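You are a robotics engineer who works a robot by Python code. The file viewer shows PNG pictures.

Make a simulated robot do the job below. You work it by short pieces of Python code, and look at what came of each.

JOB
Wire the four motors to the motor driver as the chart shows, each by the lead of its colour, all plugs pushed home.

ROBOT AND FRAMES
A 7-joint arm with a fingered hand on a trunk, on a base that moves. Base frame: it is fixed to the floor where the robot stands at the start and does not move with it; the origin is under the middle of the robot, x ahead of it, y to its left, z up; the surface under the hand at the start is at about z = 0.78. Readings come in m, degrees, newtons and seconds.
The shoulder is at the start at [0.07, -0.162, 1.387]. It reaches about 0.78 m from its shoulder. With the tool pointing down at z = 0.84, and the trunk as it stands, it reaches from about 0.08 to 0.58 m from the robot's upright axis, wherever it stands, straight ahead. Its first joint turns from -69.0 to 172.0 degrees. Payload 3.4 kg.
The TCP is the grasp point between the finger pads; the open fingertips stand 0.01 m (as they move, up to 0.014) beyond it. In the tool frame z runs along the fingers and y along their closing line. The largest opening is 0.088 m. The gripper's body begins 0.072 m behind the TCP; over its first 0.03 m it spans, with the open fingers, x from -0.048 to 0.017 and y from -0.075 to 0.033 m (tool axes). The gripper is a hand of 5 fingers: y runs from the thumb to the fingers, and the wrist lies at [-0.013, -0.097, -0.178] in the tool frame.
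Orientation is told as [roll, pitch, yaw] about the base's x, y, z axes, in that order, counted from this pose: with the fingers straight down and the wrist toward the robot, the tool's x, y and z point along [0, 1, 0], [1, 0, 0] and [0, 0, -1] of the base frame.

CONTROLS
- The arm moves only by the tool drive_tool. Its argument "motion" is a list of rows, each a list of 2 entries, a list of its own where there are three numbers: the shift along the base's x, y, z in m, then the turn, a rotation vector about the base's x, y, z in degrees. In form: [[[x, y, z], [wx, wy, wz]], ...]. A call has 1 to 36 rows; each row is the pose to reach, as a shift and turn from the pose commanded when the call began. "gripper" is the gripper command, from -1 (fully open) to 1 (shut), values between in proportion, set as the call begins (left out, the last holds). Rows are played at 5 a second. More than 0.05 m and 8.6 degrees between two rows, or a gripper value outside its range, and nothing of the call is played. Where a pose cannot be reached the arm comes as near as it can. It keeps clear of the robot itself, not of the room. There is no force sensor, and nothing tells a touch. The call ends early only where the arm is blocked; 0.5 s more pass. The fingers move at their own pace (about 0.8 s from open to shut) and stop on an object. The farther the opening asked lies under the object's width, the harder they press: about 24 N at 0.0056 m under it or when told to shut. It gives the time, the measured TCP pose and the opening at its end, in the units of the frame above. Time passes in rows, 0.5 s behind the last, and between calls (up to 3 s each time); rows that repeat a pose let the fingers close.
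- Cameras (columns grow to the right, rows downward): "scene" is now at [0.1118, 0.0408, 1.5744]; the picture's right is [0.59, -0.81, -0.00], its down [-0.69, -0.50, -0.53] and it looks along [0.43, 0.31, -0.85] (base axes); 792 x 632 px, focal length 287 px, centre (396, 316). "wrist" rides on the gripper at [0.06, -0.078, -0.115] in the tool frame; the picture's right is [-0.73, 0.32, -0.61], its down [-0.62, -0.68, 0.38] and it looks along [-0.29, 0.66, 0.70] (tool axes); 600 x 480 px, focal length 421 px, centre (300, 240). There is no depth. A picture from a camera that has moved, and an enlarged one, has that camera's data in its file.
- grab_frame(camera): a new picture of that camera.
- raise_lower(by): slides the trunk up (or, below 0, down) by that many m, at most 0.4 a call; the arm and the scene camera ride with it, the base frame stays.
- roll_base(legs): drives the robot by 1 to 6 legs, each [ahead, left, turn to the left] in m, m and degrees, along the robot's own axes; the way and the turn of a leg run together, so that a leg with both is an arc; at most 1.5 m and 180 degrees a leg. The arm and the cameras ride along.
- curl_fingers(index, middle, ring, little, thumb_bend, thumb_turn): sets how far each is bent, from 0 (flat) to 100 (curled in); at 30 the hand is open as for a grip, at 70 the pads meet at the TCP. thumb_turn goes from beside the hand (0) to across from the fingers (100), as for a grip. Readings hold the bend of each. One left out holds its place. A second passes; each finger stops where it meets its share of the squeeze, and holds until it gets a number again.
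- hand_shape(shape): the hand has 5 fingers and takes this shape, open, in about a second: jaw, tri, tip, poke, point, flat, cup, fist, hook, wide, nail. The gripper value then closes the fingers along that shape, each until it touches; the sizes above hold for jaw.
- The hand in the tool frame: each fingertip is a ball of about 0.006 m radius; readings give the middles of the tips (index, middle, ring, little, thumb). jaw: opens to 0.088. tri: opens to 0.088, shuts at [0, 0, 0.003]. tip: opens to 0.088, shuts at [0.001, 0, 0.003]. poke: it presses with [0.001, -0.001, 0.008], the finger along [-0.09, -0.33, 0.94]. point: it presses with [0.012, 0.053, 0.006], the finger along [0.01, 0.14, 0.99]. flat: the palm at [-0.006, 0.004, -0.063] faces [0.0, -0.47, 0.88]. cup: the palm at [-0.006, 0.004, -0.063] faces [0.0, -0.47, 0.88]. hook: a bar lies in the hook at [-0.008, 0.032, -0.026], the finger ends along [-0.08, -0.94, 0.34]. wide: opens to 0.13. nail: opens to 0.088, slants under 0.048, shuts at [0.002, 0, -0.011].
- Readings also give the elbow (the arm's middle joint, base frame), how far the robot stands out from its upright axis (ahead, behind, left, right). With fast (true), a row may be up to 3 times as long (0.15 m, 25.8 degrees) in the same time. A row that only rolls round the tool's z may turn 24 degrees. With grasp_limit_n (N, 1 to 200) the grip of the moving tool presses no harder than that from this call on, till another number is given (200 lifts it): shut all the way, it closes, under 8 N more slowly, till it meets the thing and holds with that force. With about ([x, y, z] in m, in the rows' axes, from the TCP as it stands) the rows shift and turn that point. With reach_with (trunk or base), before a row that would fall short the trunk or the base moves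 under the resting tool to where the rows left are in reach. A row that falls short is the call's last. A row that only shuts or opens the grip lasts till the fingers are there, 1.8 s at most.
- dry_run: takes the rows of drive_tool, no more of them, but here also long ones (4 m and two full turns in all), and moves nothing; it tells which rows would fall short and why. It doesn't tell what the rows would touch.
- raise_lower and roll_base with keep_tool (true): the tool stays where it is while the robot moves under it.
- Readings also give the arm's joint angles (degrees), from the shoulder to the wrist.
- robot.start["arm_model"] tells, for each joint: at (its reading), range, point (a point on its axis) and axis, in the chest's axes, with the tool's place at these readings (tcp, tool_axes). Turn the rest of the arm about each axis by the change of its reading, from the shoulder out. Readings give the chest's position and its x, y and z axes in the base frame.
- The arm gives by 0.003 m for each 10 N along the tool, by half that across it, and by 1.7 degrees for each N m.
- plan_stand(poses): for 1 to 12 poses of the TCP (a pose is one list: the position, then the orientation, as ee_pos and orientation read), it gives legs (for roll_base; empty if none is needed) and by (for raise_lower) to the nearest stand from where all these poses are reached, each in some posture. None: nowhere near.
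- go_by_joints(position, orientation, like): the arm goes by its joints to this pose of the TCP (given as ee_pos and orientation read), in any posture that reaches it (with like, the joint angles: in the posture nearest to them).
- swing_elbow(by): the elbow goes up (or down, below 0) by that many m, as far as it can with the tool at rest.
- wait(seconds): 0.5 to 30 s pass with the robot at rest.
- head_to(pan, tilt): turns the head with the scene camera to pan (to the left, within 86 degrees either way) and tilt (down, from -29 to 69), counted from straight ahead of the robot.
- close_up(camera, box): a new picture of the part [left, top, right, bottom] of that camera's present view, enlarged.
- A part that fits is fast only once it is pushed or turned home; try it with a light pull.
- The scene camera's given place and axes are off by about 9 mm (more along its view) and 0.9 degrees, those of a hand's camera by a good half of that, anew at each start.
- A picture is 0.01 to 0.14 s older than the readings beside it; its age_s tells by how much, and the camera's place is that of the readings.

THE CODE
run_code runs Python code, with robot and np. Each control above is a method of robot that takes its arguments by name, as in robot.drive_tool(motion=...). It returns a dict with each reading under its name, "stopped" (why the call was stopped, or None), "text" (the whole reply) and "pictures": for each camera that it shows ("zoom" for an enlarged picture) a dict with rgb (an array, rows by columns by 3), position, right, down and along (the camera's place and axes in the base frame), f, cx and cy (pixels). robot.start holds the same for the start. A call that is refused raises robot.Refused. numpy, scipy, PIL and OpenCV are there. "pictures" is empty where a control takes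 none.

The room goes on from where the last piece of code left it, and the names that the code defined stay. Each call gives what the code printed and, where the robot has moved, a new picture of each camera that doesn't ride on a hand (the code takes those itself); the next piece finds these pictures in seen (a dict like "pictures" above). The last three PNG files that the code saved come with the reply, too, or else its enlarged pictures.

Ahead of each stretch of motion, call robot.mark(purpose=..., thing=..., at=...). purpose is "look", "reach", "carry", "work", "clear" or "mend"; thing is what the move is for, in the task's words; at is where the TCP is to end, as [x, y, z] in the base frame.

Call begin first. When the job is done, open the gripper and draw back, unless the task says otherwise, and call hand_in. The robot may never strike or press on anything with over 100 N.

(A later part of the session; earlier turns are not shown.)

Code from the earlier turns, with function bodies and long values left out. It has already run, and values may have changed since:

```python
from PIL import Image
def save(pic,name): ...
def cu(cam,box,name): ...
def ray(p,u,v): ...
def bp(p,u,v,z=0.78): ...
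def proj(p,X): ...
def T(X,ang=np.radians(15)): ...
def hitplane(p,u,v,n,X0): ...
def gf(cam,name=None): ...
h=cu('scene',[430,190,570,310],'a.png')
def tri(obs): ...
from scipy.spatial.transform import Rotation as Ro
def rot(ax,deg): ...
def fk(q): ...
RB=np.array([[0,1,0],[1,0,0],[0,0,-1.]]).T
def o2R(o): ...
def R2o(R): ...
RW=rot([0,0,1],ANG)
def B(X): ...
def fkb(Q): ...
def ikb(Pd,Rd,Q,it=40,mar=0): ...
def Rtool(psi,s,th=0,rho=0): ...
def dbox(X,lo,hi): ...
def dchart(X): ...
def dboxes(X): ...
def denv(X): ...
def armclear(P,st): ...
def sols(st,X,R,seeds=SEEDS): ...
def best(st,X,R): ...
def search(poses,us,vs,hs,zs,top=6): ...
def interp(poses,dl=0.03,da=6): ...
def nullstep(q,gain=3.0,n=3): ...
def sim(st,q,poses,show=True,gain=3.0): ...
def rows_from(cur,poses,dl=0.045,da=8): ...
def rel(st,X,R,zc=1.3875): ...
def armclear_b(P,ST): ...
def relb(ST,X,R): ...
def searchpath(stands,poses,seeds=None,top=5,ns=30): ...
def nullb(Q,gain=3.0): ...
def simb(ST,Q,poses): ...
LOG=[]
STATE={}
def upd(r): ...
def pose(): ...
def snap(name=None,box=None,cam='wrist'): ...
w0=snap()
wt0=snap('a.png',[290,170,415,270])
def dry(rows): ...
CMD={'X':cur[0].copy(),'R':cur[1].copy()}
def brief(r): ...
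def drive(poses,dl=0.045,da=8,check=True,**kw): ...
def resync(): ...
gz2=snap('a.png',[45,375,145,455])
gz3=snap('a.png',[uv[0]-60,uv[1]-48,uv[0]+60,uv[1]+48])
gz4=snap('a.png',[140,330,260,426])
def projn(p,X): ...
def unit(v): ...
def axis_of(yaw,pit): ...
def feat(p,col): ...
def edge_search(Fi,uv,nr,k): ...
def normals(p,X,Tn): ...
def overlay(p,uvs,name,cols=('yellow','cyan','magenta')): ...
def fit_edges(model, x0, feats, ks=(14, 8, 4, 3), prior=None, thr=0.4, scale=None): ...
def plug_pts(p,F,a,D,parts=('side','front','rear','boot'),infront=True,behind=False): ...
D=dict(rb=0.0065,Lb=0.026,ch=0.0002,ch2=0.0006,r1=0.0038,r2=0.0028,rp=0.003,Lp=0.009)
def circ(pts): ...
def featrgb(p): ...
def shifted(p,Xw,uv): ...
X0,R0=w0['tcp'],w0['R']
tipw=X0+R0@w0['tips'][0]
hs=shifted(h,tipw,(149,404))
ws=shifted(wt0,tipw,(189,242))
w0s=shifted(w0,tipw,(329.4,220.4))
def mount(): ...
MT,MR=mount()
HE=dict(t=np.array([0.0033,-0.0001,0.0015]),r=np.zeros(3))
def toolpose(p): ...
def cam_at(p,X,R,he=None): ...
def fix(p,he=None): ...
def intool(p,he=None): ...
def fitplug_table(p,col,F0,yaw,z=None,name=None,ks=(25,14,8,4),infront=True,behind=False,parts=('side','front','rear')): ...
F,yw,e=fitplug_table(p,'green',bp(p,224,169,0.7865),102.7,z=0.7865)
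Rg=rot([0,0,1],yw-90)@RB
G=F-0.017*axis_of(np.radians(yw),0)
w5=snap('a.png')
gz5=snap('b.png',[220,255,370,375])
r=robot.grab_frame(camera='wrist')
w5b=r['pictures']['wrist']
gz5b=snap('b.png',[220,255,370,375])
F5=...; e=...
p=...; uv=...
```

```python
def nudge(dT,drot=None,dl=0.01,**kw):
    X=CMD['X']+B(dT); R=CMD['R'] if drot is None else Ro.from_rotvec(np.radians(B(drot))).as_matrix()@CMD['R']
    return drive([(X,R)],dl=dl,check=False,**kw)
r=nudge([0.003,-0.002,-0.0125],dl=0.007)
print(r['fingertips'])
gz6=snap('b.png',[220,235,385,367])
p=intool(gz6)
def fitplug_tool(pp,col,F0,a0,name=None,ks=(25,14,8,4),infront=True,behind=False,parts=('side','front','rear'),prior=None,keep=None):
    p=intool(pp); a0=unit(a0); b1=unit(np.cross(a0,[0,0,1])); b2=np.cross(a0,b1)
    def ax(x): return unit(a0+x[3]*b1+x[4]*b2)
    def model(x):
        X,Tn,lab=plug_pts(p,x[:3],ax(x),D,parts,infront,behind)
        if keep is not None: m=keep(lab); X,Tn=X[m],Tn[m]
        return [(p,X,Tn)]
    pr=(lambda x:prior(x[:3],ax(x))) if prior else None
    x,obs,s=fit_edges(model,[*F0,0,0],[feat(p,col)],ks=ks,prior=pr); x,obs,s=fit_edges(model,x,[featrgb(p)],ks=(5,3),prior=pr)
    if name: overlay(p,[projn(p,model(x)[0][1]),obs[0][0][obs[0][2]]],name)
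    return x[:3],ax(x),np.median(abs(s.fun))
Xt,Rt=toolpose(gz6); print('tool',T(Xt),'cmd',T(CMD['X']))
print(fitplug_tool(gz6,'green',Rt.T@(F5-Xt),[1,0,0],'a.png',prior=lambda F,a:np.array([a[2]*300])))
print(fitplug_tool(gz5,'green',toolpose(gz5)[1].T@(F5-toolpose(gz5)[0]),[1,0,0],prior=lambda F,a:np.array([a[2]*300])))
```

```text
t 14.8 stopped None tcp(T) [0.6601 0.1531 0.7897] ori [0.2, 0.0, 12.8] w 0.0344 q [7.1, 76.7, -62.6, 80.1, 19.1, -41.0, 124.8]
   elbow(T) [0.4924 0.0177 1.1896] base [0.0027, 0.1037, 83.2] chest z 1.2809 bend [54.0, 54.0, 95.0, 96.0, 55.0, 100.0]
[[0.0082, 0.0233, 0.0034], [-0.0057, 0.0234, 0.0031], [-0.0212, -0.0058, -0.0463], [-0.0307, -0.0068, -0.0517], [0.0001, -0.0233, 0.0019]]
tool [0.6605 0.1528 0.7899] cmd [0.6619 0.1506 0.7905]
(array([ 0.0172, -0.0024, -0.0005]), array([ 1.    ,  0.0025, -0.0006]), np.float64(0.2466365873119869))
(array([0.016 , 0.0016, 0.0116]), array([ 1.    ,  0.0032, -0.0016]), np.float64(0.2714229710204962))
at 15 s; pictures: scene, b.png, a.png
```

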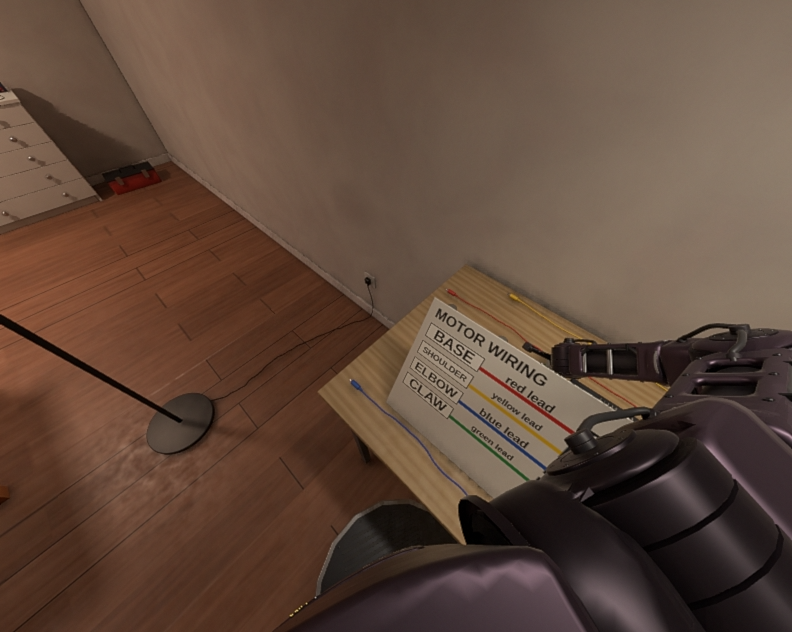

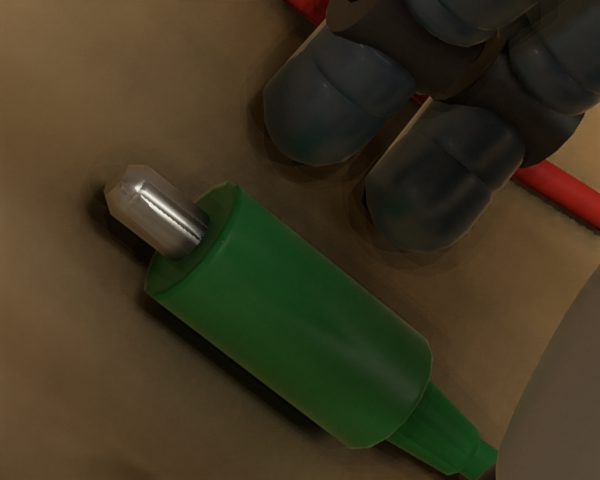

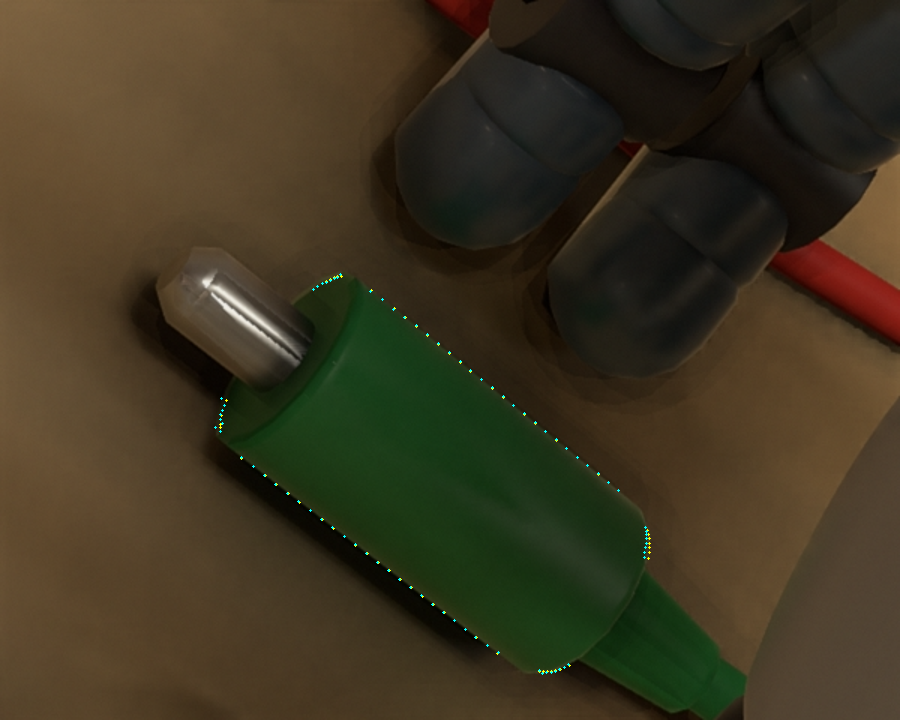

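```python
r=nudge([0.0,-0.0015,-0.0005])
r=upd(robot.drive_tool(motion=[[[0,0,0],[0,0,0]]]*2,gripper=1)); brief(r); print(r['fingertips'])
gz7=snap('b.png',[220,245,385,377])
print(fitplug_tool(gz7,'green',[0.018,-0.002,-0.0005],[1,0,0],'a.png'))
```

```text
t 15.2 stopped None tcp(T) [0.6596 0.152  0.7903] ori [0.2, 0.0, 12.8] w 0.0351 q [6.9, 76.8, -62.6, 80.1, 19.0, -40.9, 125.0]
   elbow(T) [0.4878 0.0149 1.1881] base [0.0027, 0.1037, 83.2] chest z 1.2809 bend [54.0, 54.0, 95.0, 96.0, 54.0, 100.0]
t 16.1 stopped None tcp(T) [0.6601 0.152  0.7906] ori [0.2, 0.1, 12.8] w 0.0165 q [6.9, 76.9, -62.6, 80.0, 19.2, -40.7, 124.8]
   elbow(T) [0.4878 0.0149 1.1881] base [0.0027, 0.1037, 83.2] chest z 1.2812 bend [63.0, 64.0, 95.0, 96.0, 61.0, 100.0]
[[0.0081, 0.0131, 0.0026], [-0.007, 0.0129, 0.003], [-0.0212, -0.0058, -0.0463], [-0.0307, -0.0068, -0.0517], [0.0002, -0.0191, 0.0034]]
(array([ 0.0195, -0.0058, -0.0019]), array([ 0.9972, -0.0128, -0.0737]), np.float64(0.4613660936610196))
at 16 s; pictures: scene, b.png, a.png
```

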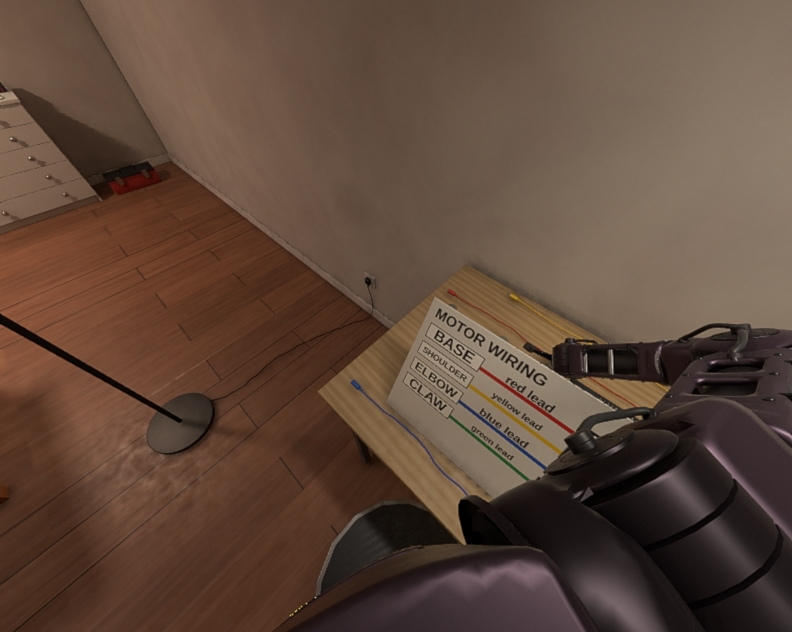

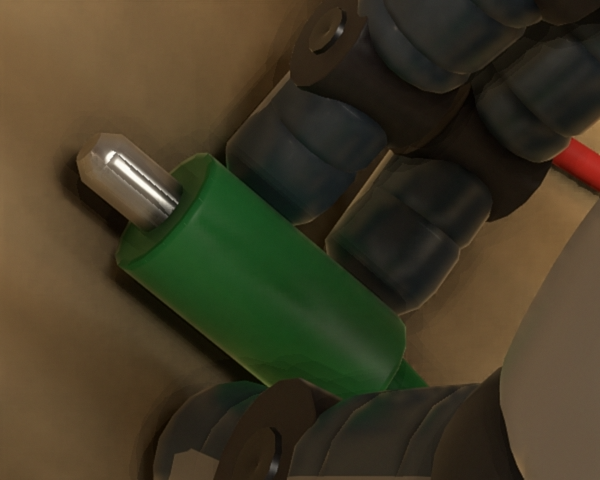

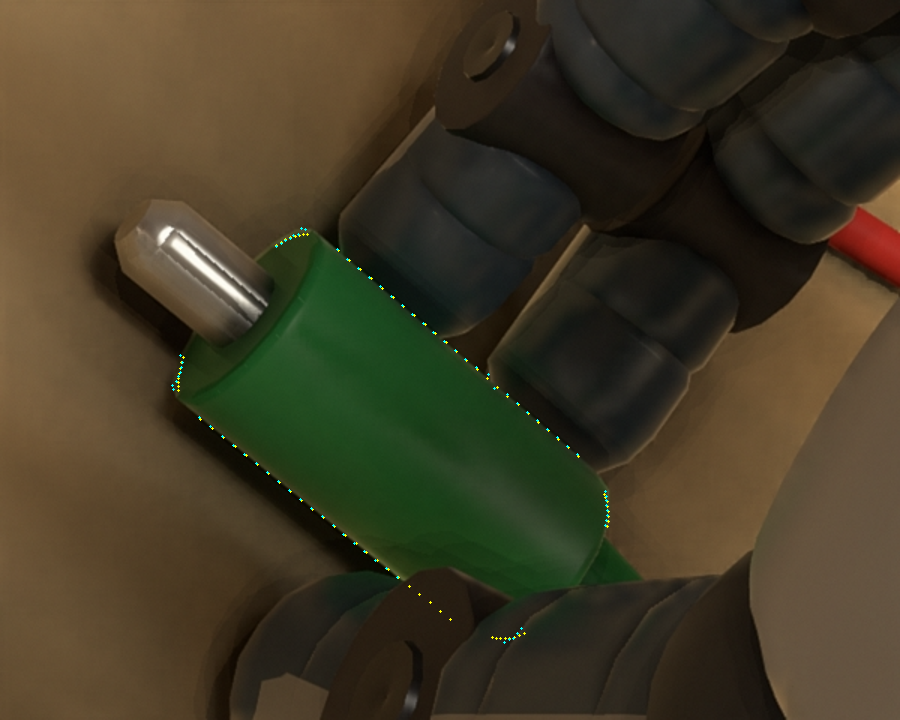

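```python
gz8=snap('b.png',[220,265,385,397])
r=robot.dry_run(motion=[[[0,0,0],[0,0,0]]]); tp=np.array(r['fingertips at the last pose, as now bent (base frame)']); print((tp-CMD['X'])@CMD['R'])
print(np.abs(snap(None,[220,245,385,377])['rgb'].astype(int)-gz7['rgb']).mean())
```

```text
[[ 0.0093  0.0075  0.005 ]
 [-0.0048  0.0064  0.005 ]
 [-0.019  -0.0081 -0.046 ]
 [-0.0292 -0.0084 -0.051 ]
 [ 0.0014 -0.0168  0.004 ]]
7.851461805555555
at 16 s; pictures: scene, b.png
```

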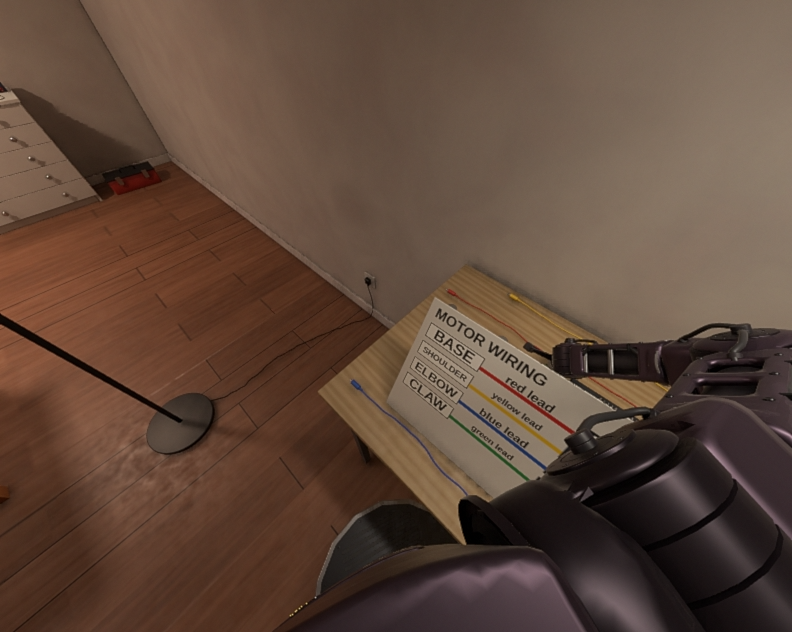

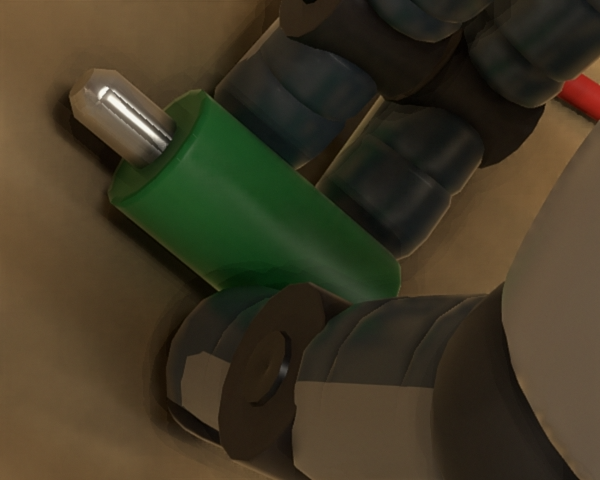

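```python
robot.mark(purpose='carry',thing='green lead, left plug, to the CLAW motor',at=B([0.52,-0.407,0.821]).tolist())
r=drive([(CMD['X']+[0,0,0.008],CMD['R']),(CMD['X']+[0,0,0.025],CMD['R']),(B([0.665,0.14,0.87]),RW@Rtool(86,1)),(B([0.68,0.08,0.96]),RW@Rtool(78,1))])
print(r['fingertips'])
w9=snap('a.png'); gz9=snap('b.png',[220,265,385,397])
```

```text
t 18.4 stopped None tcp(T) [0.6799 0.0823 0.9582] ori [-0.1, 0.0, 2.9] w 0.0059 q [4.8, 110.5, -66.7, 103.4, 36.2, -36.2, 132.0]
   elbow(T) [ 0.4843 -0.0014  1.3667] base [0.0027, 0.1037, 83.2] chest z 1.2806 bend [68.0, 71.0, 100.0, 100.0, 64.0, 100.0]
[[0.0036, 0.0081, 0.0041], [-0.0088, 0.0041, 0.0022], [-0.0211, -0.0052, -0.0547], [-0.0306, -0.004, -0.059], [0.0027, -0.0119, 0.0014]]
at 19 s; pictures: scene, a.png, b.png
```

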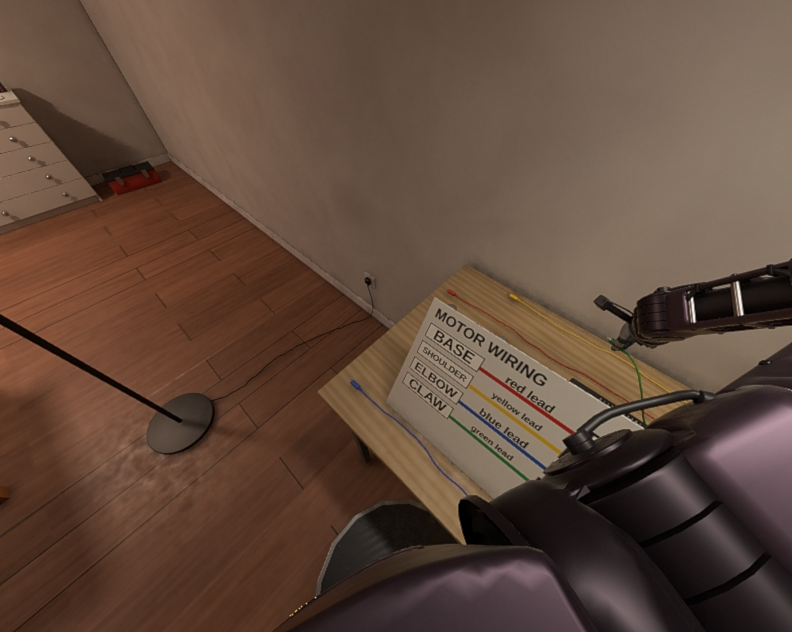

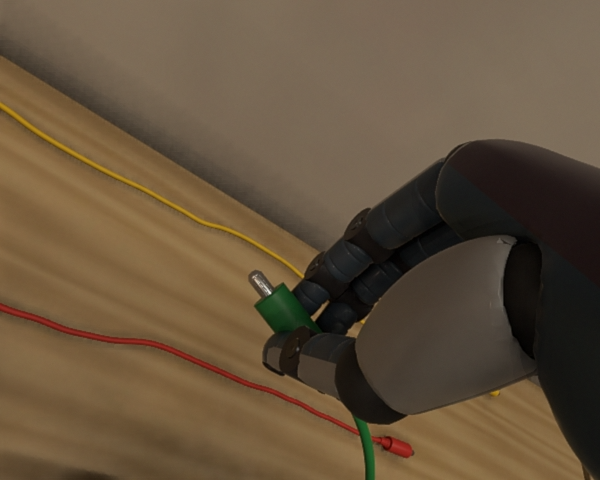

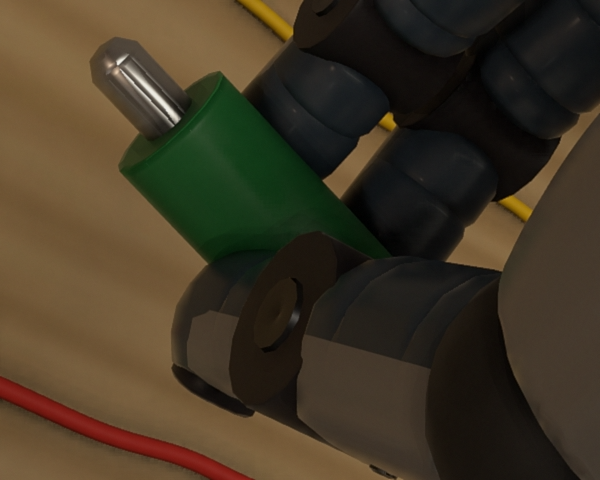

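```python
sz9=snap('a.png',[570,290,680,378],cam='scene')
gz9b=snap('b.png',[235,260,335,340])
r=robot.dry_run(motion=[[[0,0,0],[0,0,0]]]); tp=np.array(r['fingertips at the last pose, as now bent (base frame)']); print((tp-pose()[0])@pose()[1])
```

```text
[[ 0.0074  0.003   0.0012]
 [-0.008   0.0092  0.0032]
 [-0.0214 -0.0045 -0.0558]
 [-0.0314 -0.005  -0.0597]
 [-0.0059 -0.0127  0.0002]]
at 20 s; pictures: scene, a.png, b.png
```

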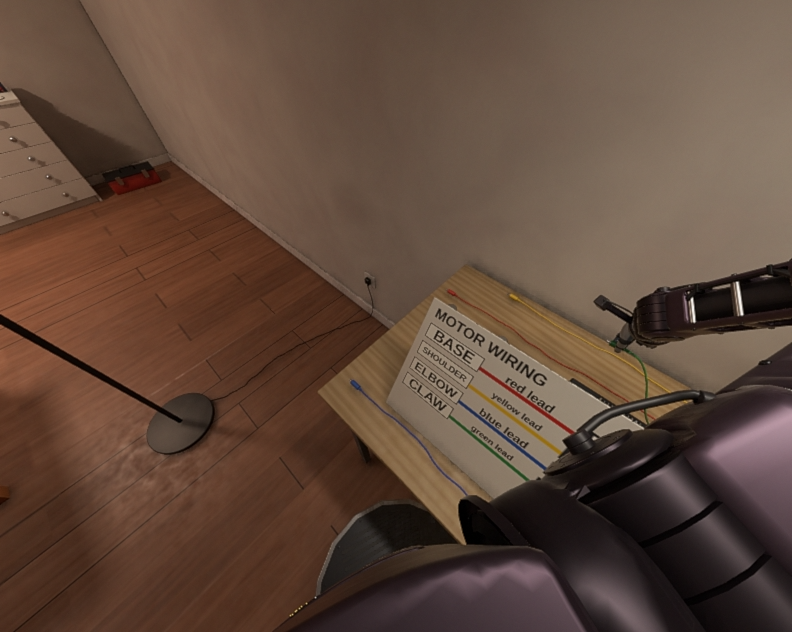

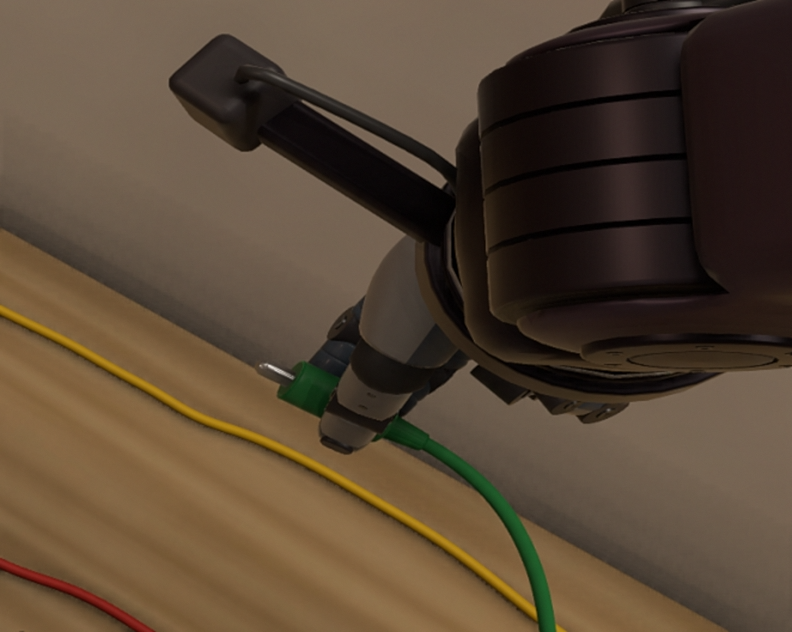

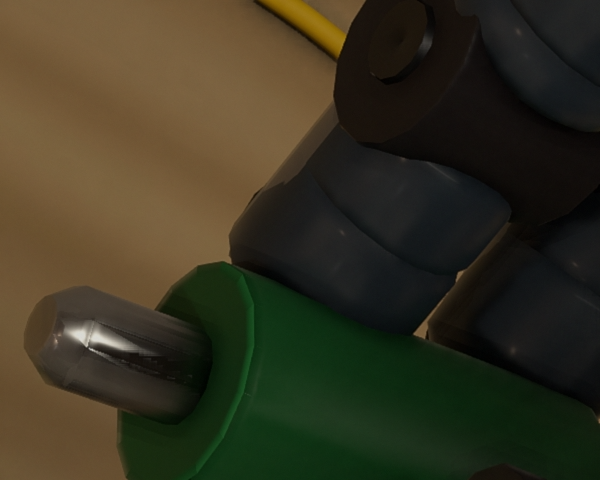

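```python
ims=[]
for i in range(3):
    r=upd(robot.wait(seconds=0.5)); print(r['time_s'],r['gripper_width'],r['bend'],r['fingertips'][:2],r['fingertips'][4])
    ims.append(snap(None,[220,265,385,397])['rgb'])
Image.fromarray(np.hstack(ims)).resize((1500,400)).save('a.png')
```

```text
20.4 0.0038 [70.0, 68.0, 100.0, 100.0, 64.0, 100.0] [[0.0094, 0.0053, 0.0028], [-0.0067, 0.0081, 0.004]] [-0.0009, -0.0124, 0.0024]
21.2 0.0011 [72.0, 77.0, 100.0, 100.0, 74.0, 100.0] [[0.004, 0.001, 0.0016], [-0.0081, -0.008, -0.0054]] [-0.0021, 0.007, -0.0043]
21.9 0.0 [72.0, 76.0, 98.0, 99.0, 78.0, 100.0] [[0.0062, 0.0009, 0.0025], [-0.0091, -0.008, -0.0029]] [-0.0009, 0.0082, -0.0028]
at 22 s; pictures: scene, a.png
```

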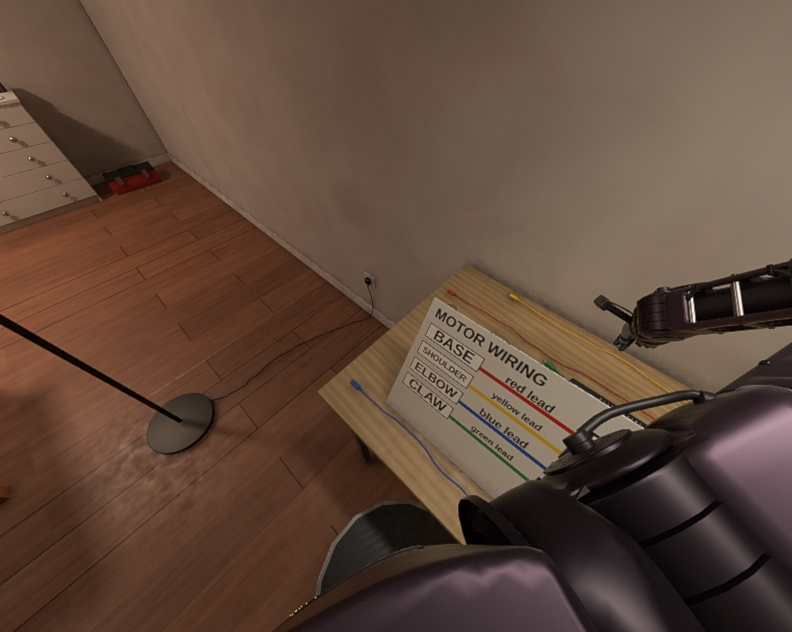

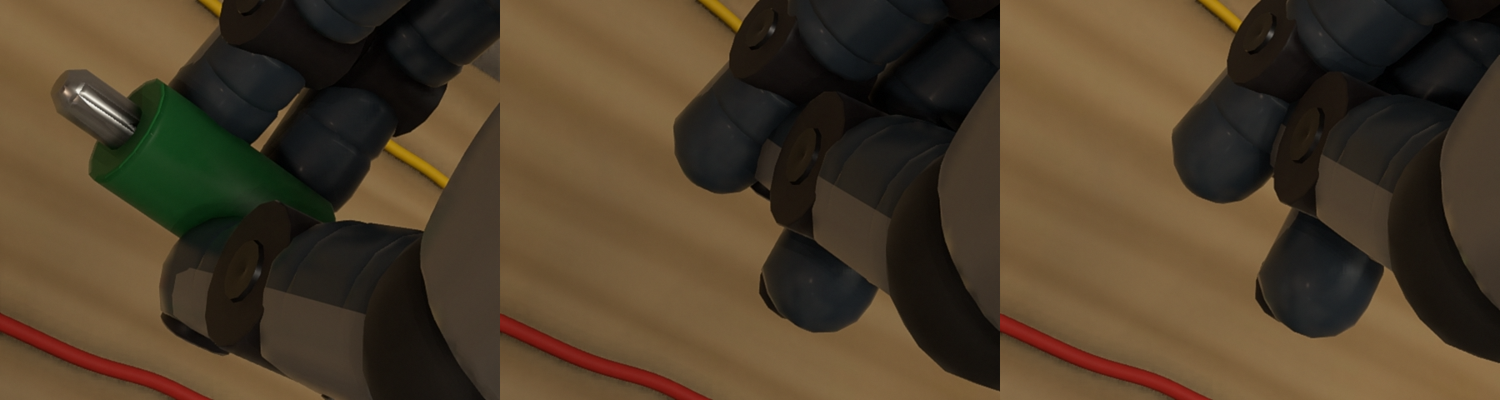

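```python
robot.mark(purpose='mend',thing='green lead, left plug (slipped out)',at=B([0.66,0.16,0.79]).tolist())
r=upd(robot.hand_shape(shape='nail')); brief(r); print(r['fingertips'])
w10=snap('a.png'); s10=snap('b.png',[500,320,640,432],cam='scene')
```

```text
t 22.8 stopped None tcp(T) [0.6788 0.0828 0.9597] ori [-0.1, 0.0, 2.9] w 0.0794 q [4.8, 110.5, -66.6, 103.5, 36.3, -36.4, 131.8]
   elbow(T) [ 0.4843 -0.0014  1.3667] base [0.0027, 0.1037, 83.2] chest z 1.2806 bend [33.0, 93.0, 96.0, 97.0, 34.0, 98.0]
[[0.0013, 0.0452, 0.0027], [-0.0079, -0.0046, -0.039], [-0.0211, -0.0073, -0.048], [-0.0307, -0.0052, -0.0532], [-0.0001, -0.0434, 0.0028]]
at 23 s; pictures: scene, a.png, b.png
```

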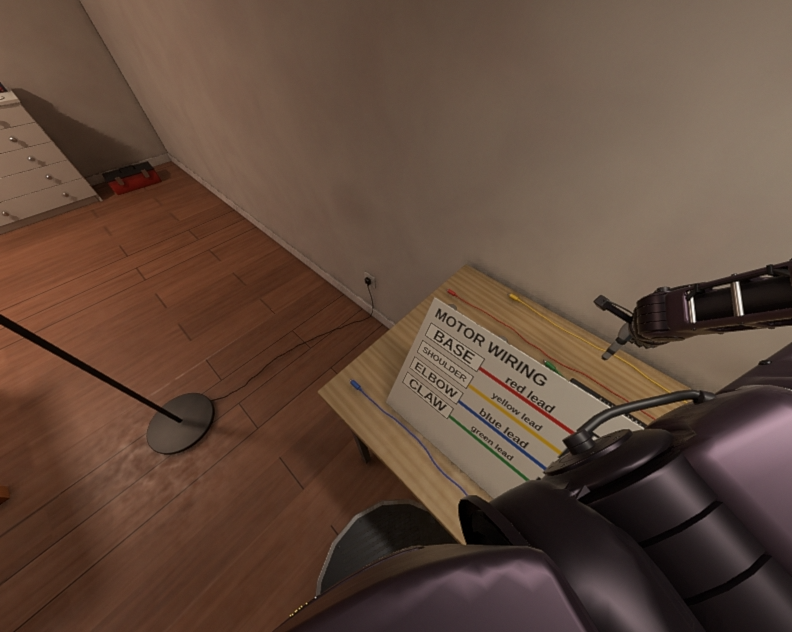

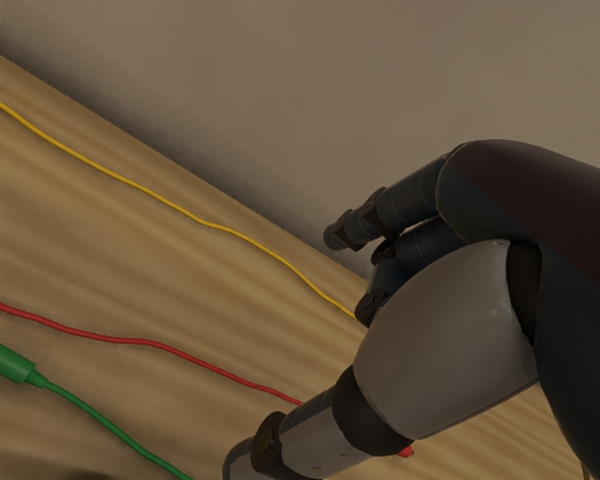

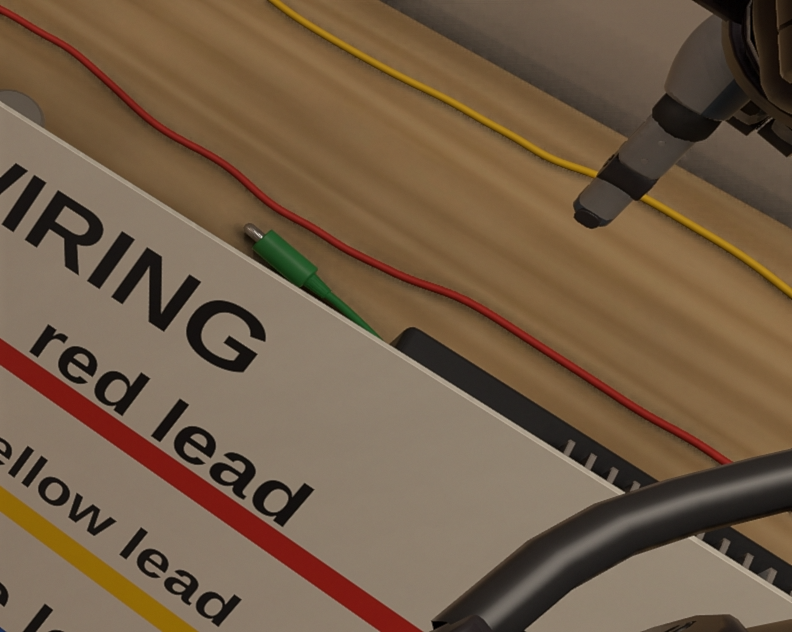

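```python
HE['t']=np.array([0.0017,0.0029,0.0055]); MT,MR=mount(); print(MT)
p=fix(w10); Xr=bp(p,28,374,0.7865); Xf=bp(p,0,359,0.7865); print(T(Xr),T(Xf)); a_=unit(Xf-Xr); yw=np.degrees(np.arctan2(a_[1],a_[0])); print(yw)
print(T(bp(s10,262,244,0.7865)),T(bp(s10,310,278,0.7865)))
G=Xr+a_*0.009; G[2]=0.84
r=drive([(G,rot([0,0,1],yw-90)@RB)],gripper=1-2*0.024/0.088); print(r['fingertips'])
w11=snap('a.png'); gz11=snap('b.png',[170,250,370,410])
```

```text
[ 0.0607 -0.0788 -0.1148]
[0.6693 0.1433 0.7865] [0.6722 0.1593 0.7865]
94.89364531523836
[0.6622 0.1633 0.7865] [0.6606 0.1388 0.7865]
t 24.4 stopped None tcp(T) [0.6717 0.1542 0.8397] ori [-0.2, -0.1, 4.8] w 0.0287 q [7.3, 83.0, -57.9, 87.2, 29.6, -49.0, 122.6]
   elbow(T) [0.4985 0.0108 1.2206] base [0.0027, 0.1037, 83.2] chest z 1.2806 bend [70.0, 93.0, 95.0, 96.0, 44.0, 100.0]
[[0.0017, 0.0187, -0.009], [-0.0081, -0.0027, -0.0393], [-0.0212, -0.0068, -0.0473], [-0.0312, -0.0063, -0.0521], [0.0007, -0.0215, -0.0113]]
at 24 s; pictures: scene, a.png, b.png
```

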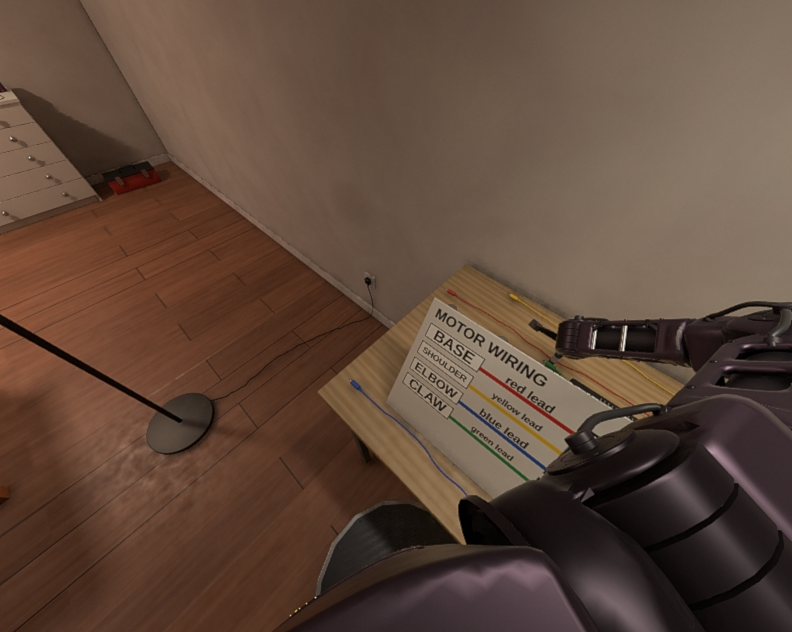

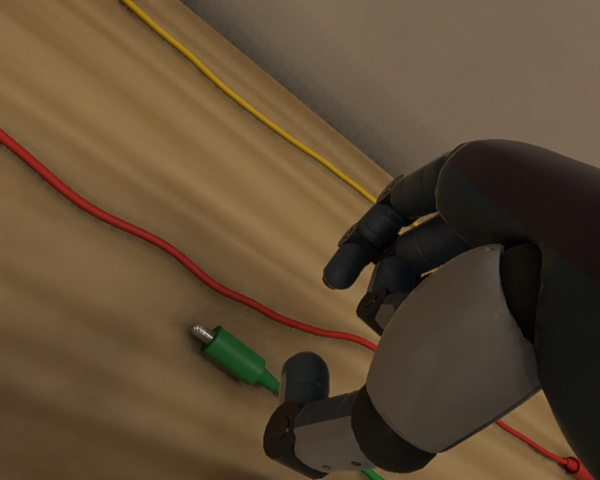

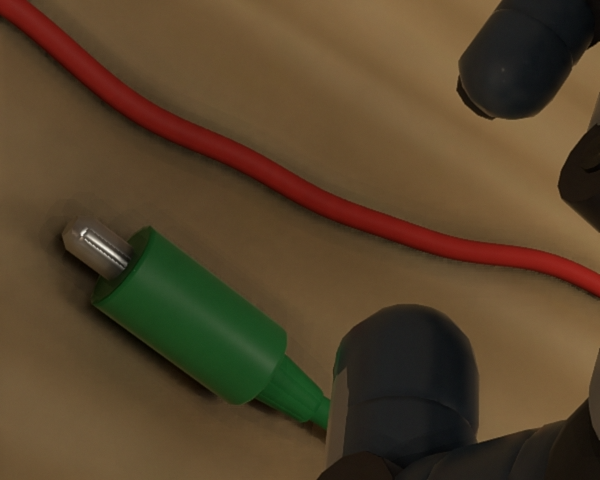

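```python
def tipsnow():
    r=robot.dry_run(motion=[[[0,0,0],[0,0,0]]]); tp=np.array(r['fingertips at the last pose, as now bent (base frame)']); return (tp-pose()[0])@pose()[1]
gz11=snap('b.png',[170,250,370,410]); p=fix(gz11)
F,yw,e=fitplug_table(p,'green',bp(p,126,268,0.7865),95,z=0.7865,name='a.png'); print(T(F),yw,e)
print(fitplug_table(p,'green',bp(p,126,268,0.7865),95))
a_=axis_of(np.radians(yw),0); n_=np.cross(a_,[0,0,1])
for uv in [(130,105),(230,155),(330,205),(420,238),(500,254)]:
    X=bp(p,*uv,0.782)-F; print(X@a_,X@n_)
print(intool(gz11)['position'],projn(intool(gz11),np.array(STATE['fingertips'])[[0,4]]))
```

```text
[0.6747 0.1662 0.7865] 93.43794794404229 0.19412681530432538
(array([0.6088, 0.3351, 0.7863]), np.float64(93.42669366777889), np.float64(0.15977959082241427))
0.010393779530882651 0.023870496982978415
-0.007643668049416417 0.02805043244599094
-0.027189603445494065 0.03257993963685602
-0.0453531011162235 0.03892334002697369
-0.06196687303497053 0.04734007208399201
[ 0.0624 -0.0759 -0.1093] [[505.2801  71.6762]
 [418.8734 375.5401]]
at 24 s; pictures: b.png, a.png
```

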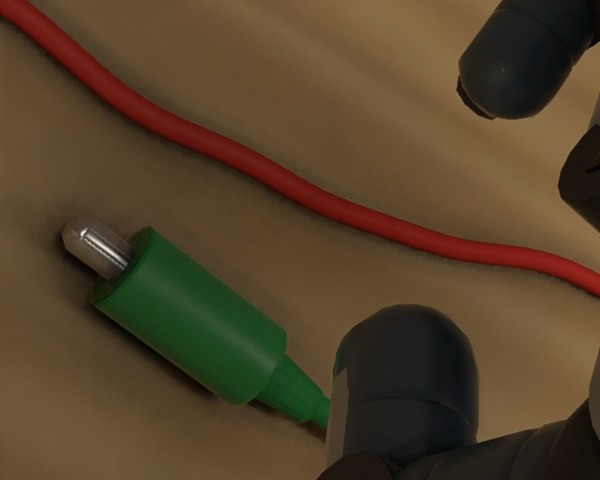

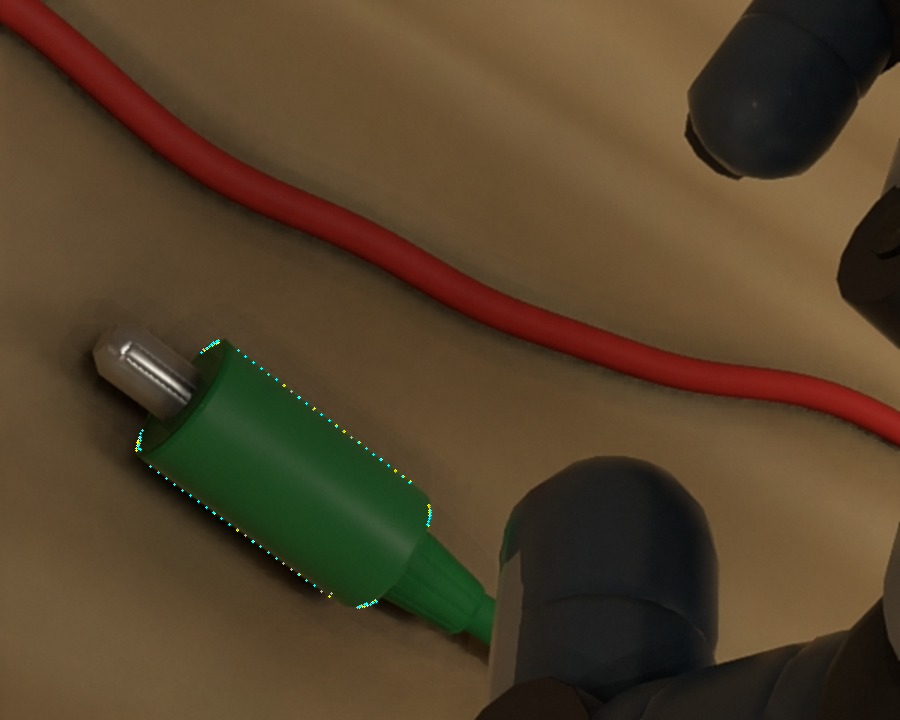

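```python
def goto_rel(pic,Xg,Rg,via=(),**kw):
    # move so that the tool, as estimated at picture pic, ends at Xg,Rg (cancels the reading's error)
    Xt,Rt=toolpose(pic); dX=CMD['X']-Xt; dR=CMD['R']@Rt.T
    return drive([(np.array(X)+dX,dR@R) for X,R in list(via)+[(Xg,Rg)]],**kw)
Rg=rot([0,0,1],yw-90)@RB; G=F-0.016*a_+Rg@np.array([0,0.001,0]); G[2]=0.7775
r=goto_rel(gz11,G,Rg,via=[(G+[0,0,0.015],Rg),(G+[0,0,0.004],Rg)],dl=0.03); print(r['fingertips'], T(G))
gz12=snap('b.png',[240,240,405,372+20])
Xt,Rt=toolpose(gz12)
print(fitplug_tool(gz12,'green',Rt.T@(F-Xt),[1,0,0],'a.png',prior=lambda F,a:np.array([a[2]*300])))
```

```text
t 25.6 stopped None tcp(T) [0.6705 0.1504 0.7773] ori [-0.1, -0.1, 3.9] w 0.0241 q [7.1, 72.1, -58.0, 73.8, 25.0, -45.1, 122.1]
   elbow(T) [0.4831 0.0225 1.1656] base [0.0027, 0.1037, 83.2] chest z 1.2806 bend [70.0, 93.0, 95.0, 96.0, 50.0, 100.0]
[[0.0019, 0.0178, -0.0109], [-0.0071, -0.003, -0.0387], [-0.0218, -0.0061, -0.0458], [-0.0312, -0.0063, -0.0521], [0.0012, -0.0184, -0.0103]] [0.6725 0.1503 0.7775]
(array([ 0.0169,  0.0002, -0.0101]), array([ 0.9999,  0.0102, -0.0009]), np.float64(0.23756996942278671))
at 26 s; pictures: scene, b.png, a.png
```

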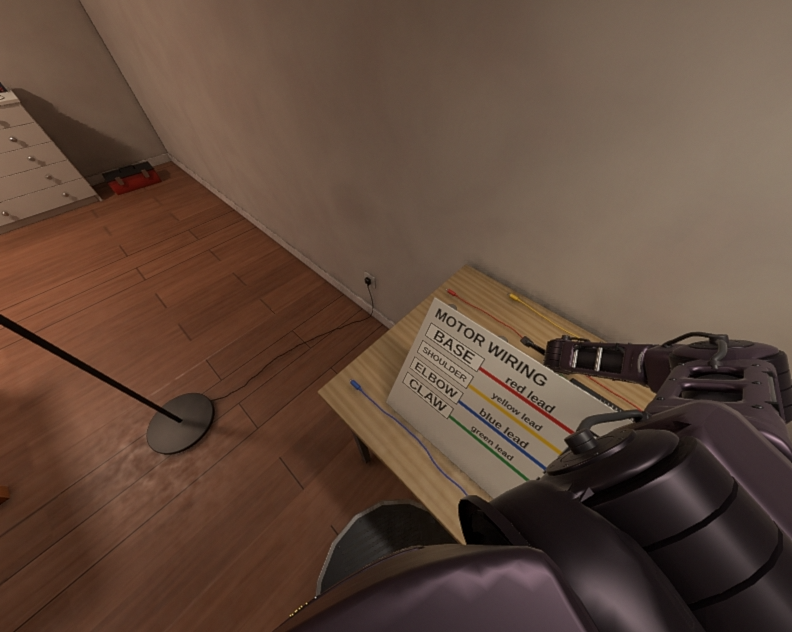

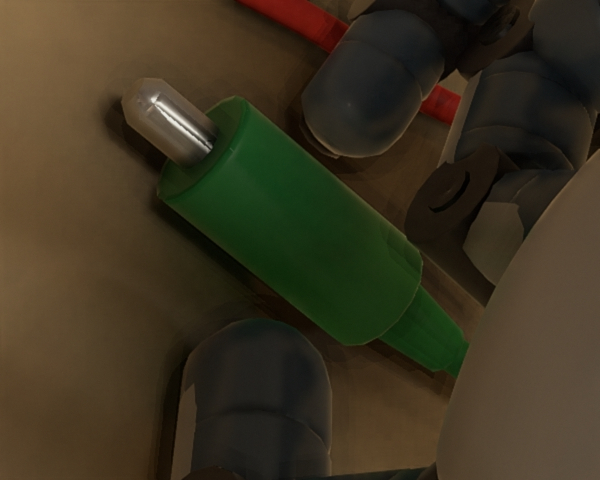

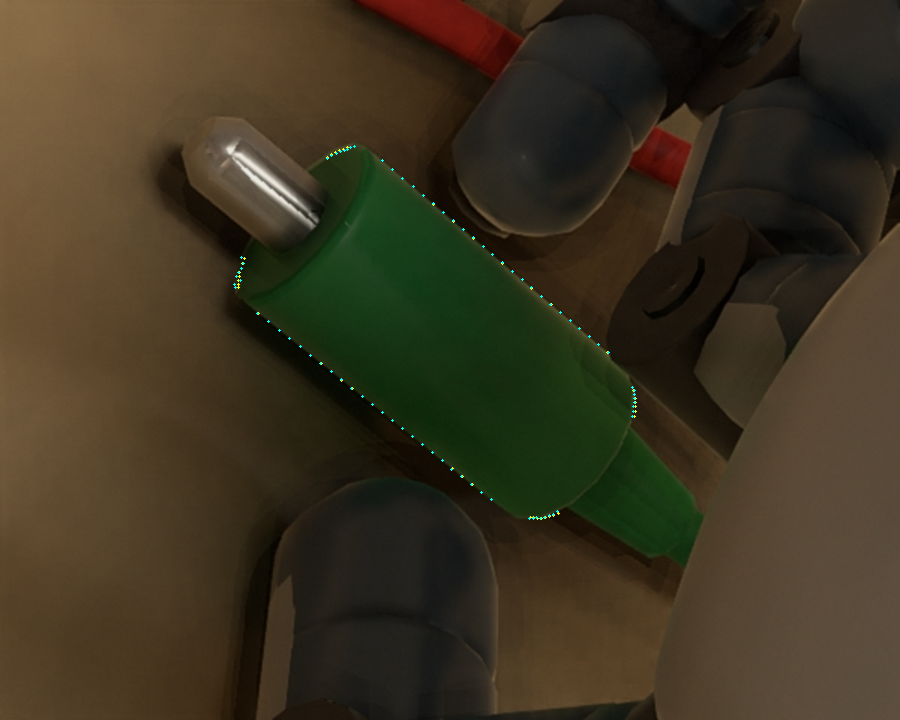

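```python
CMD['X']=CMD['X']+[0,0,-0.001]
r=upd(robot.drive_tool(motion=[[[0,0,-0.001],[0,0,0]]]*5,gripper=1,grasp_limit_n=5)); brief(r); print(r['fingertips'])
gz13=snap('b.png',[240,240,405,372])
print(fitplug_tool(gz13,'green',[0.0169,0,-0.0105],[1,0,0],'a.png'))
```

```text
t 27.1 stopped None tcp(T) [0.6703 0.1505 0.7768] ori [-0.1, -0.1, 3.9] w 0.0085 q [7.2, 71.9, -58.0, 73.6, 24.9, -45.1, 122.0]
   elbow(T) [0.4796 0.0256 1.162 ] base [0.0027, 0.1037, 83.2] chest z 1.2806 bend [74.0, 97.0, 98.0, 99.0, 50.0, 100.0]
[[0.0025, 0.0077, -0.0105], [-0.0064, -0.0032, -0.044], [-0.0211, -0.006, -0.0499], [-0.0303, -0.0063, -0.0548], [0.0017, -0.0135, -0.0123]]
(array([ 0.017 , -0.0032, -0.011 ]), array([ 0.9997, -0.0239, -0.0088]), np.float64(0.3467584907530702))
at 27 s; pictures: scene, b.png, a.png
```

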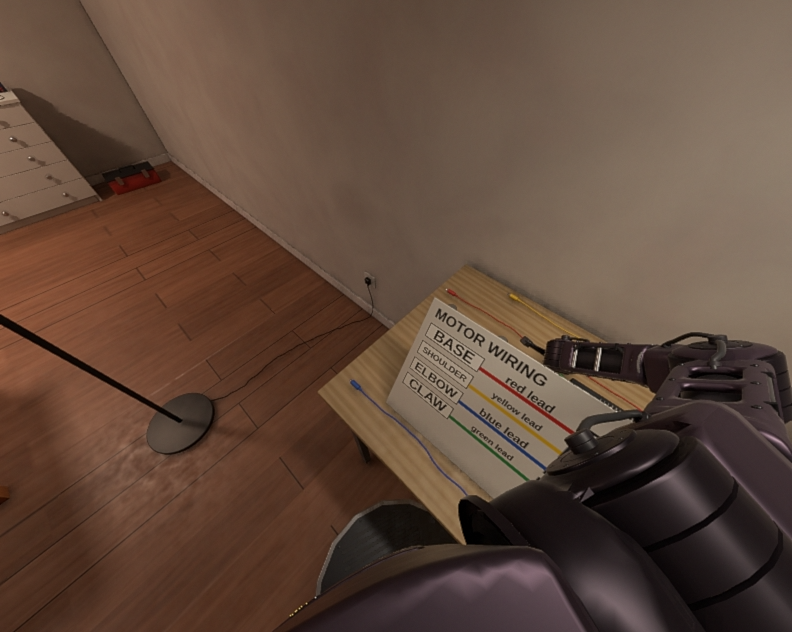

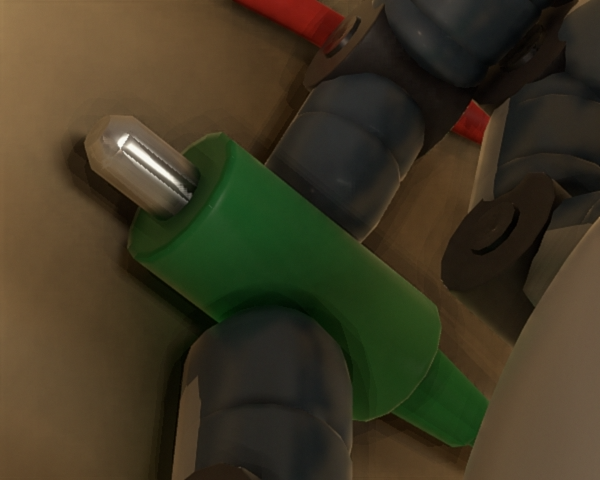

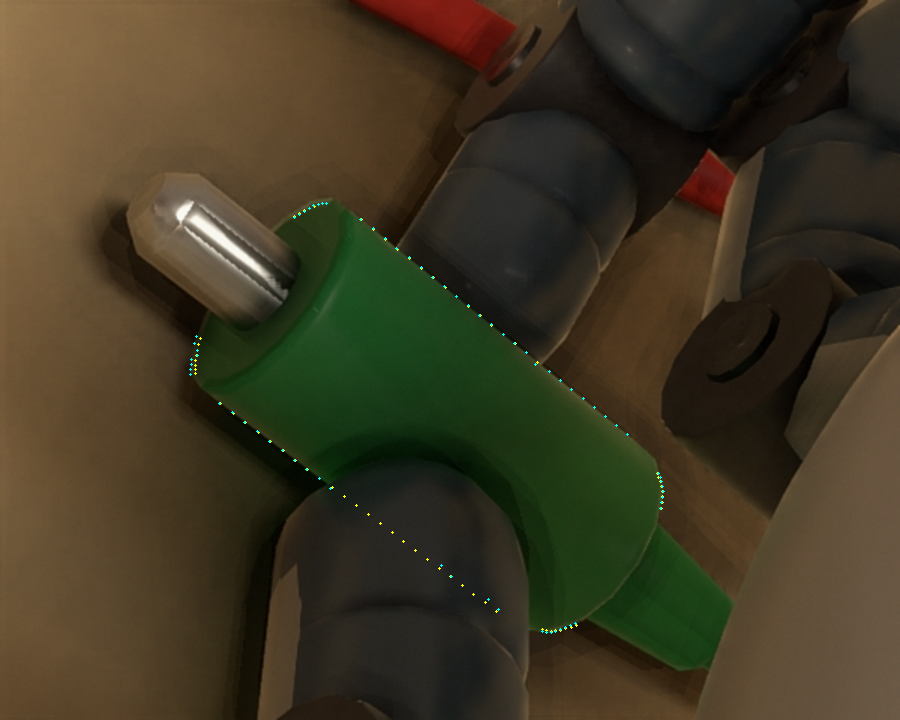

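```python
robot.mark(purpose='carry',thing='green lead, left plug, to the CLAW motor',at=B([0.52,-0.407,0.811]).tolist())
r=nudge([0,0,0.024],dl=0.008); print(r['fingertips'])
gz14=snap('b.png',[240,240,405,372])
print(fitplug_tool(gz14,'green',[0.017,-0.003,-0.011],[1,0,0],'a.png'))
```

```text
t 28.3 stopped None tcp(T) [0.6705 0.1504 0.8001] ori [-0.1, -0.2, 3.9] w 0.0066 q [6.3, 76.4, -57.3, 79.7, 26.5, -47.1, 122.9]
   elbow(T) [0.491  0.0178 1.1862] base [0.0027, 0.1037, 83.2] chest z 1.2806 bend [74.0, 100.0, 100.0, 100.0, 50.0, 100.0]
[[0.0025, 0.0077, -0.0105], [-0.0071, -0.0018, -0.048], [-0.0202, -0.0035, -0.0542], [-0.0313, -0.0048, -0.0578], [0.0014, -0.0136, -0.0104]]
(array([ 0.0164, -0.0041, -0.0108]), array([ 0.9962, -0.0746, -0.045 ]), np.float64(0.3773038081175738))
at 28 s; pictures: scene, b.png, a.png
```

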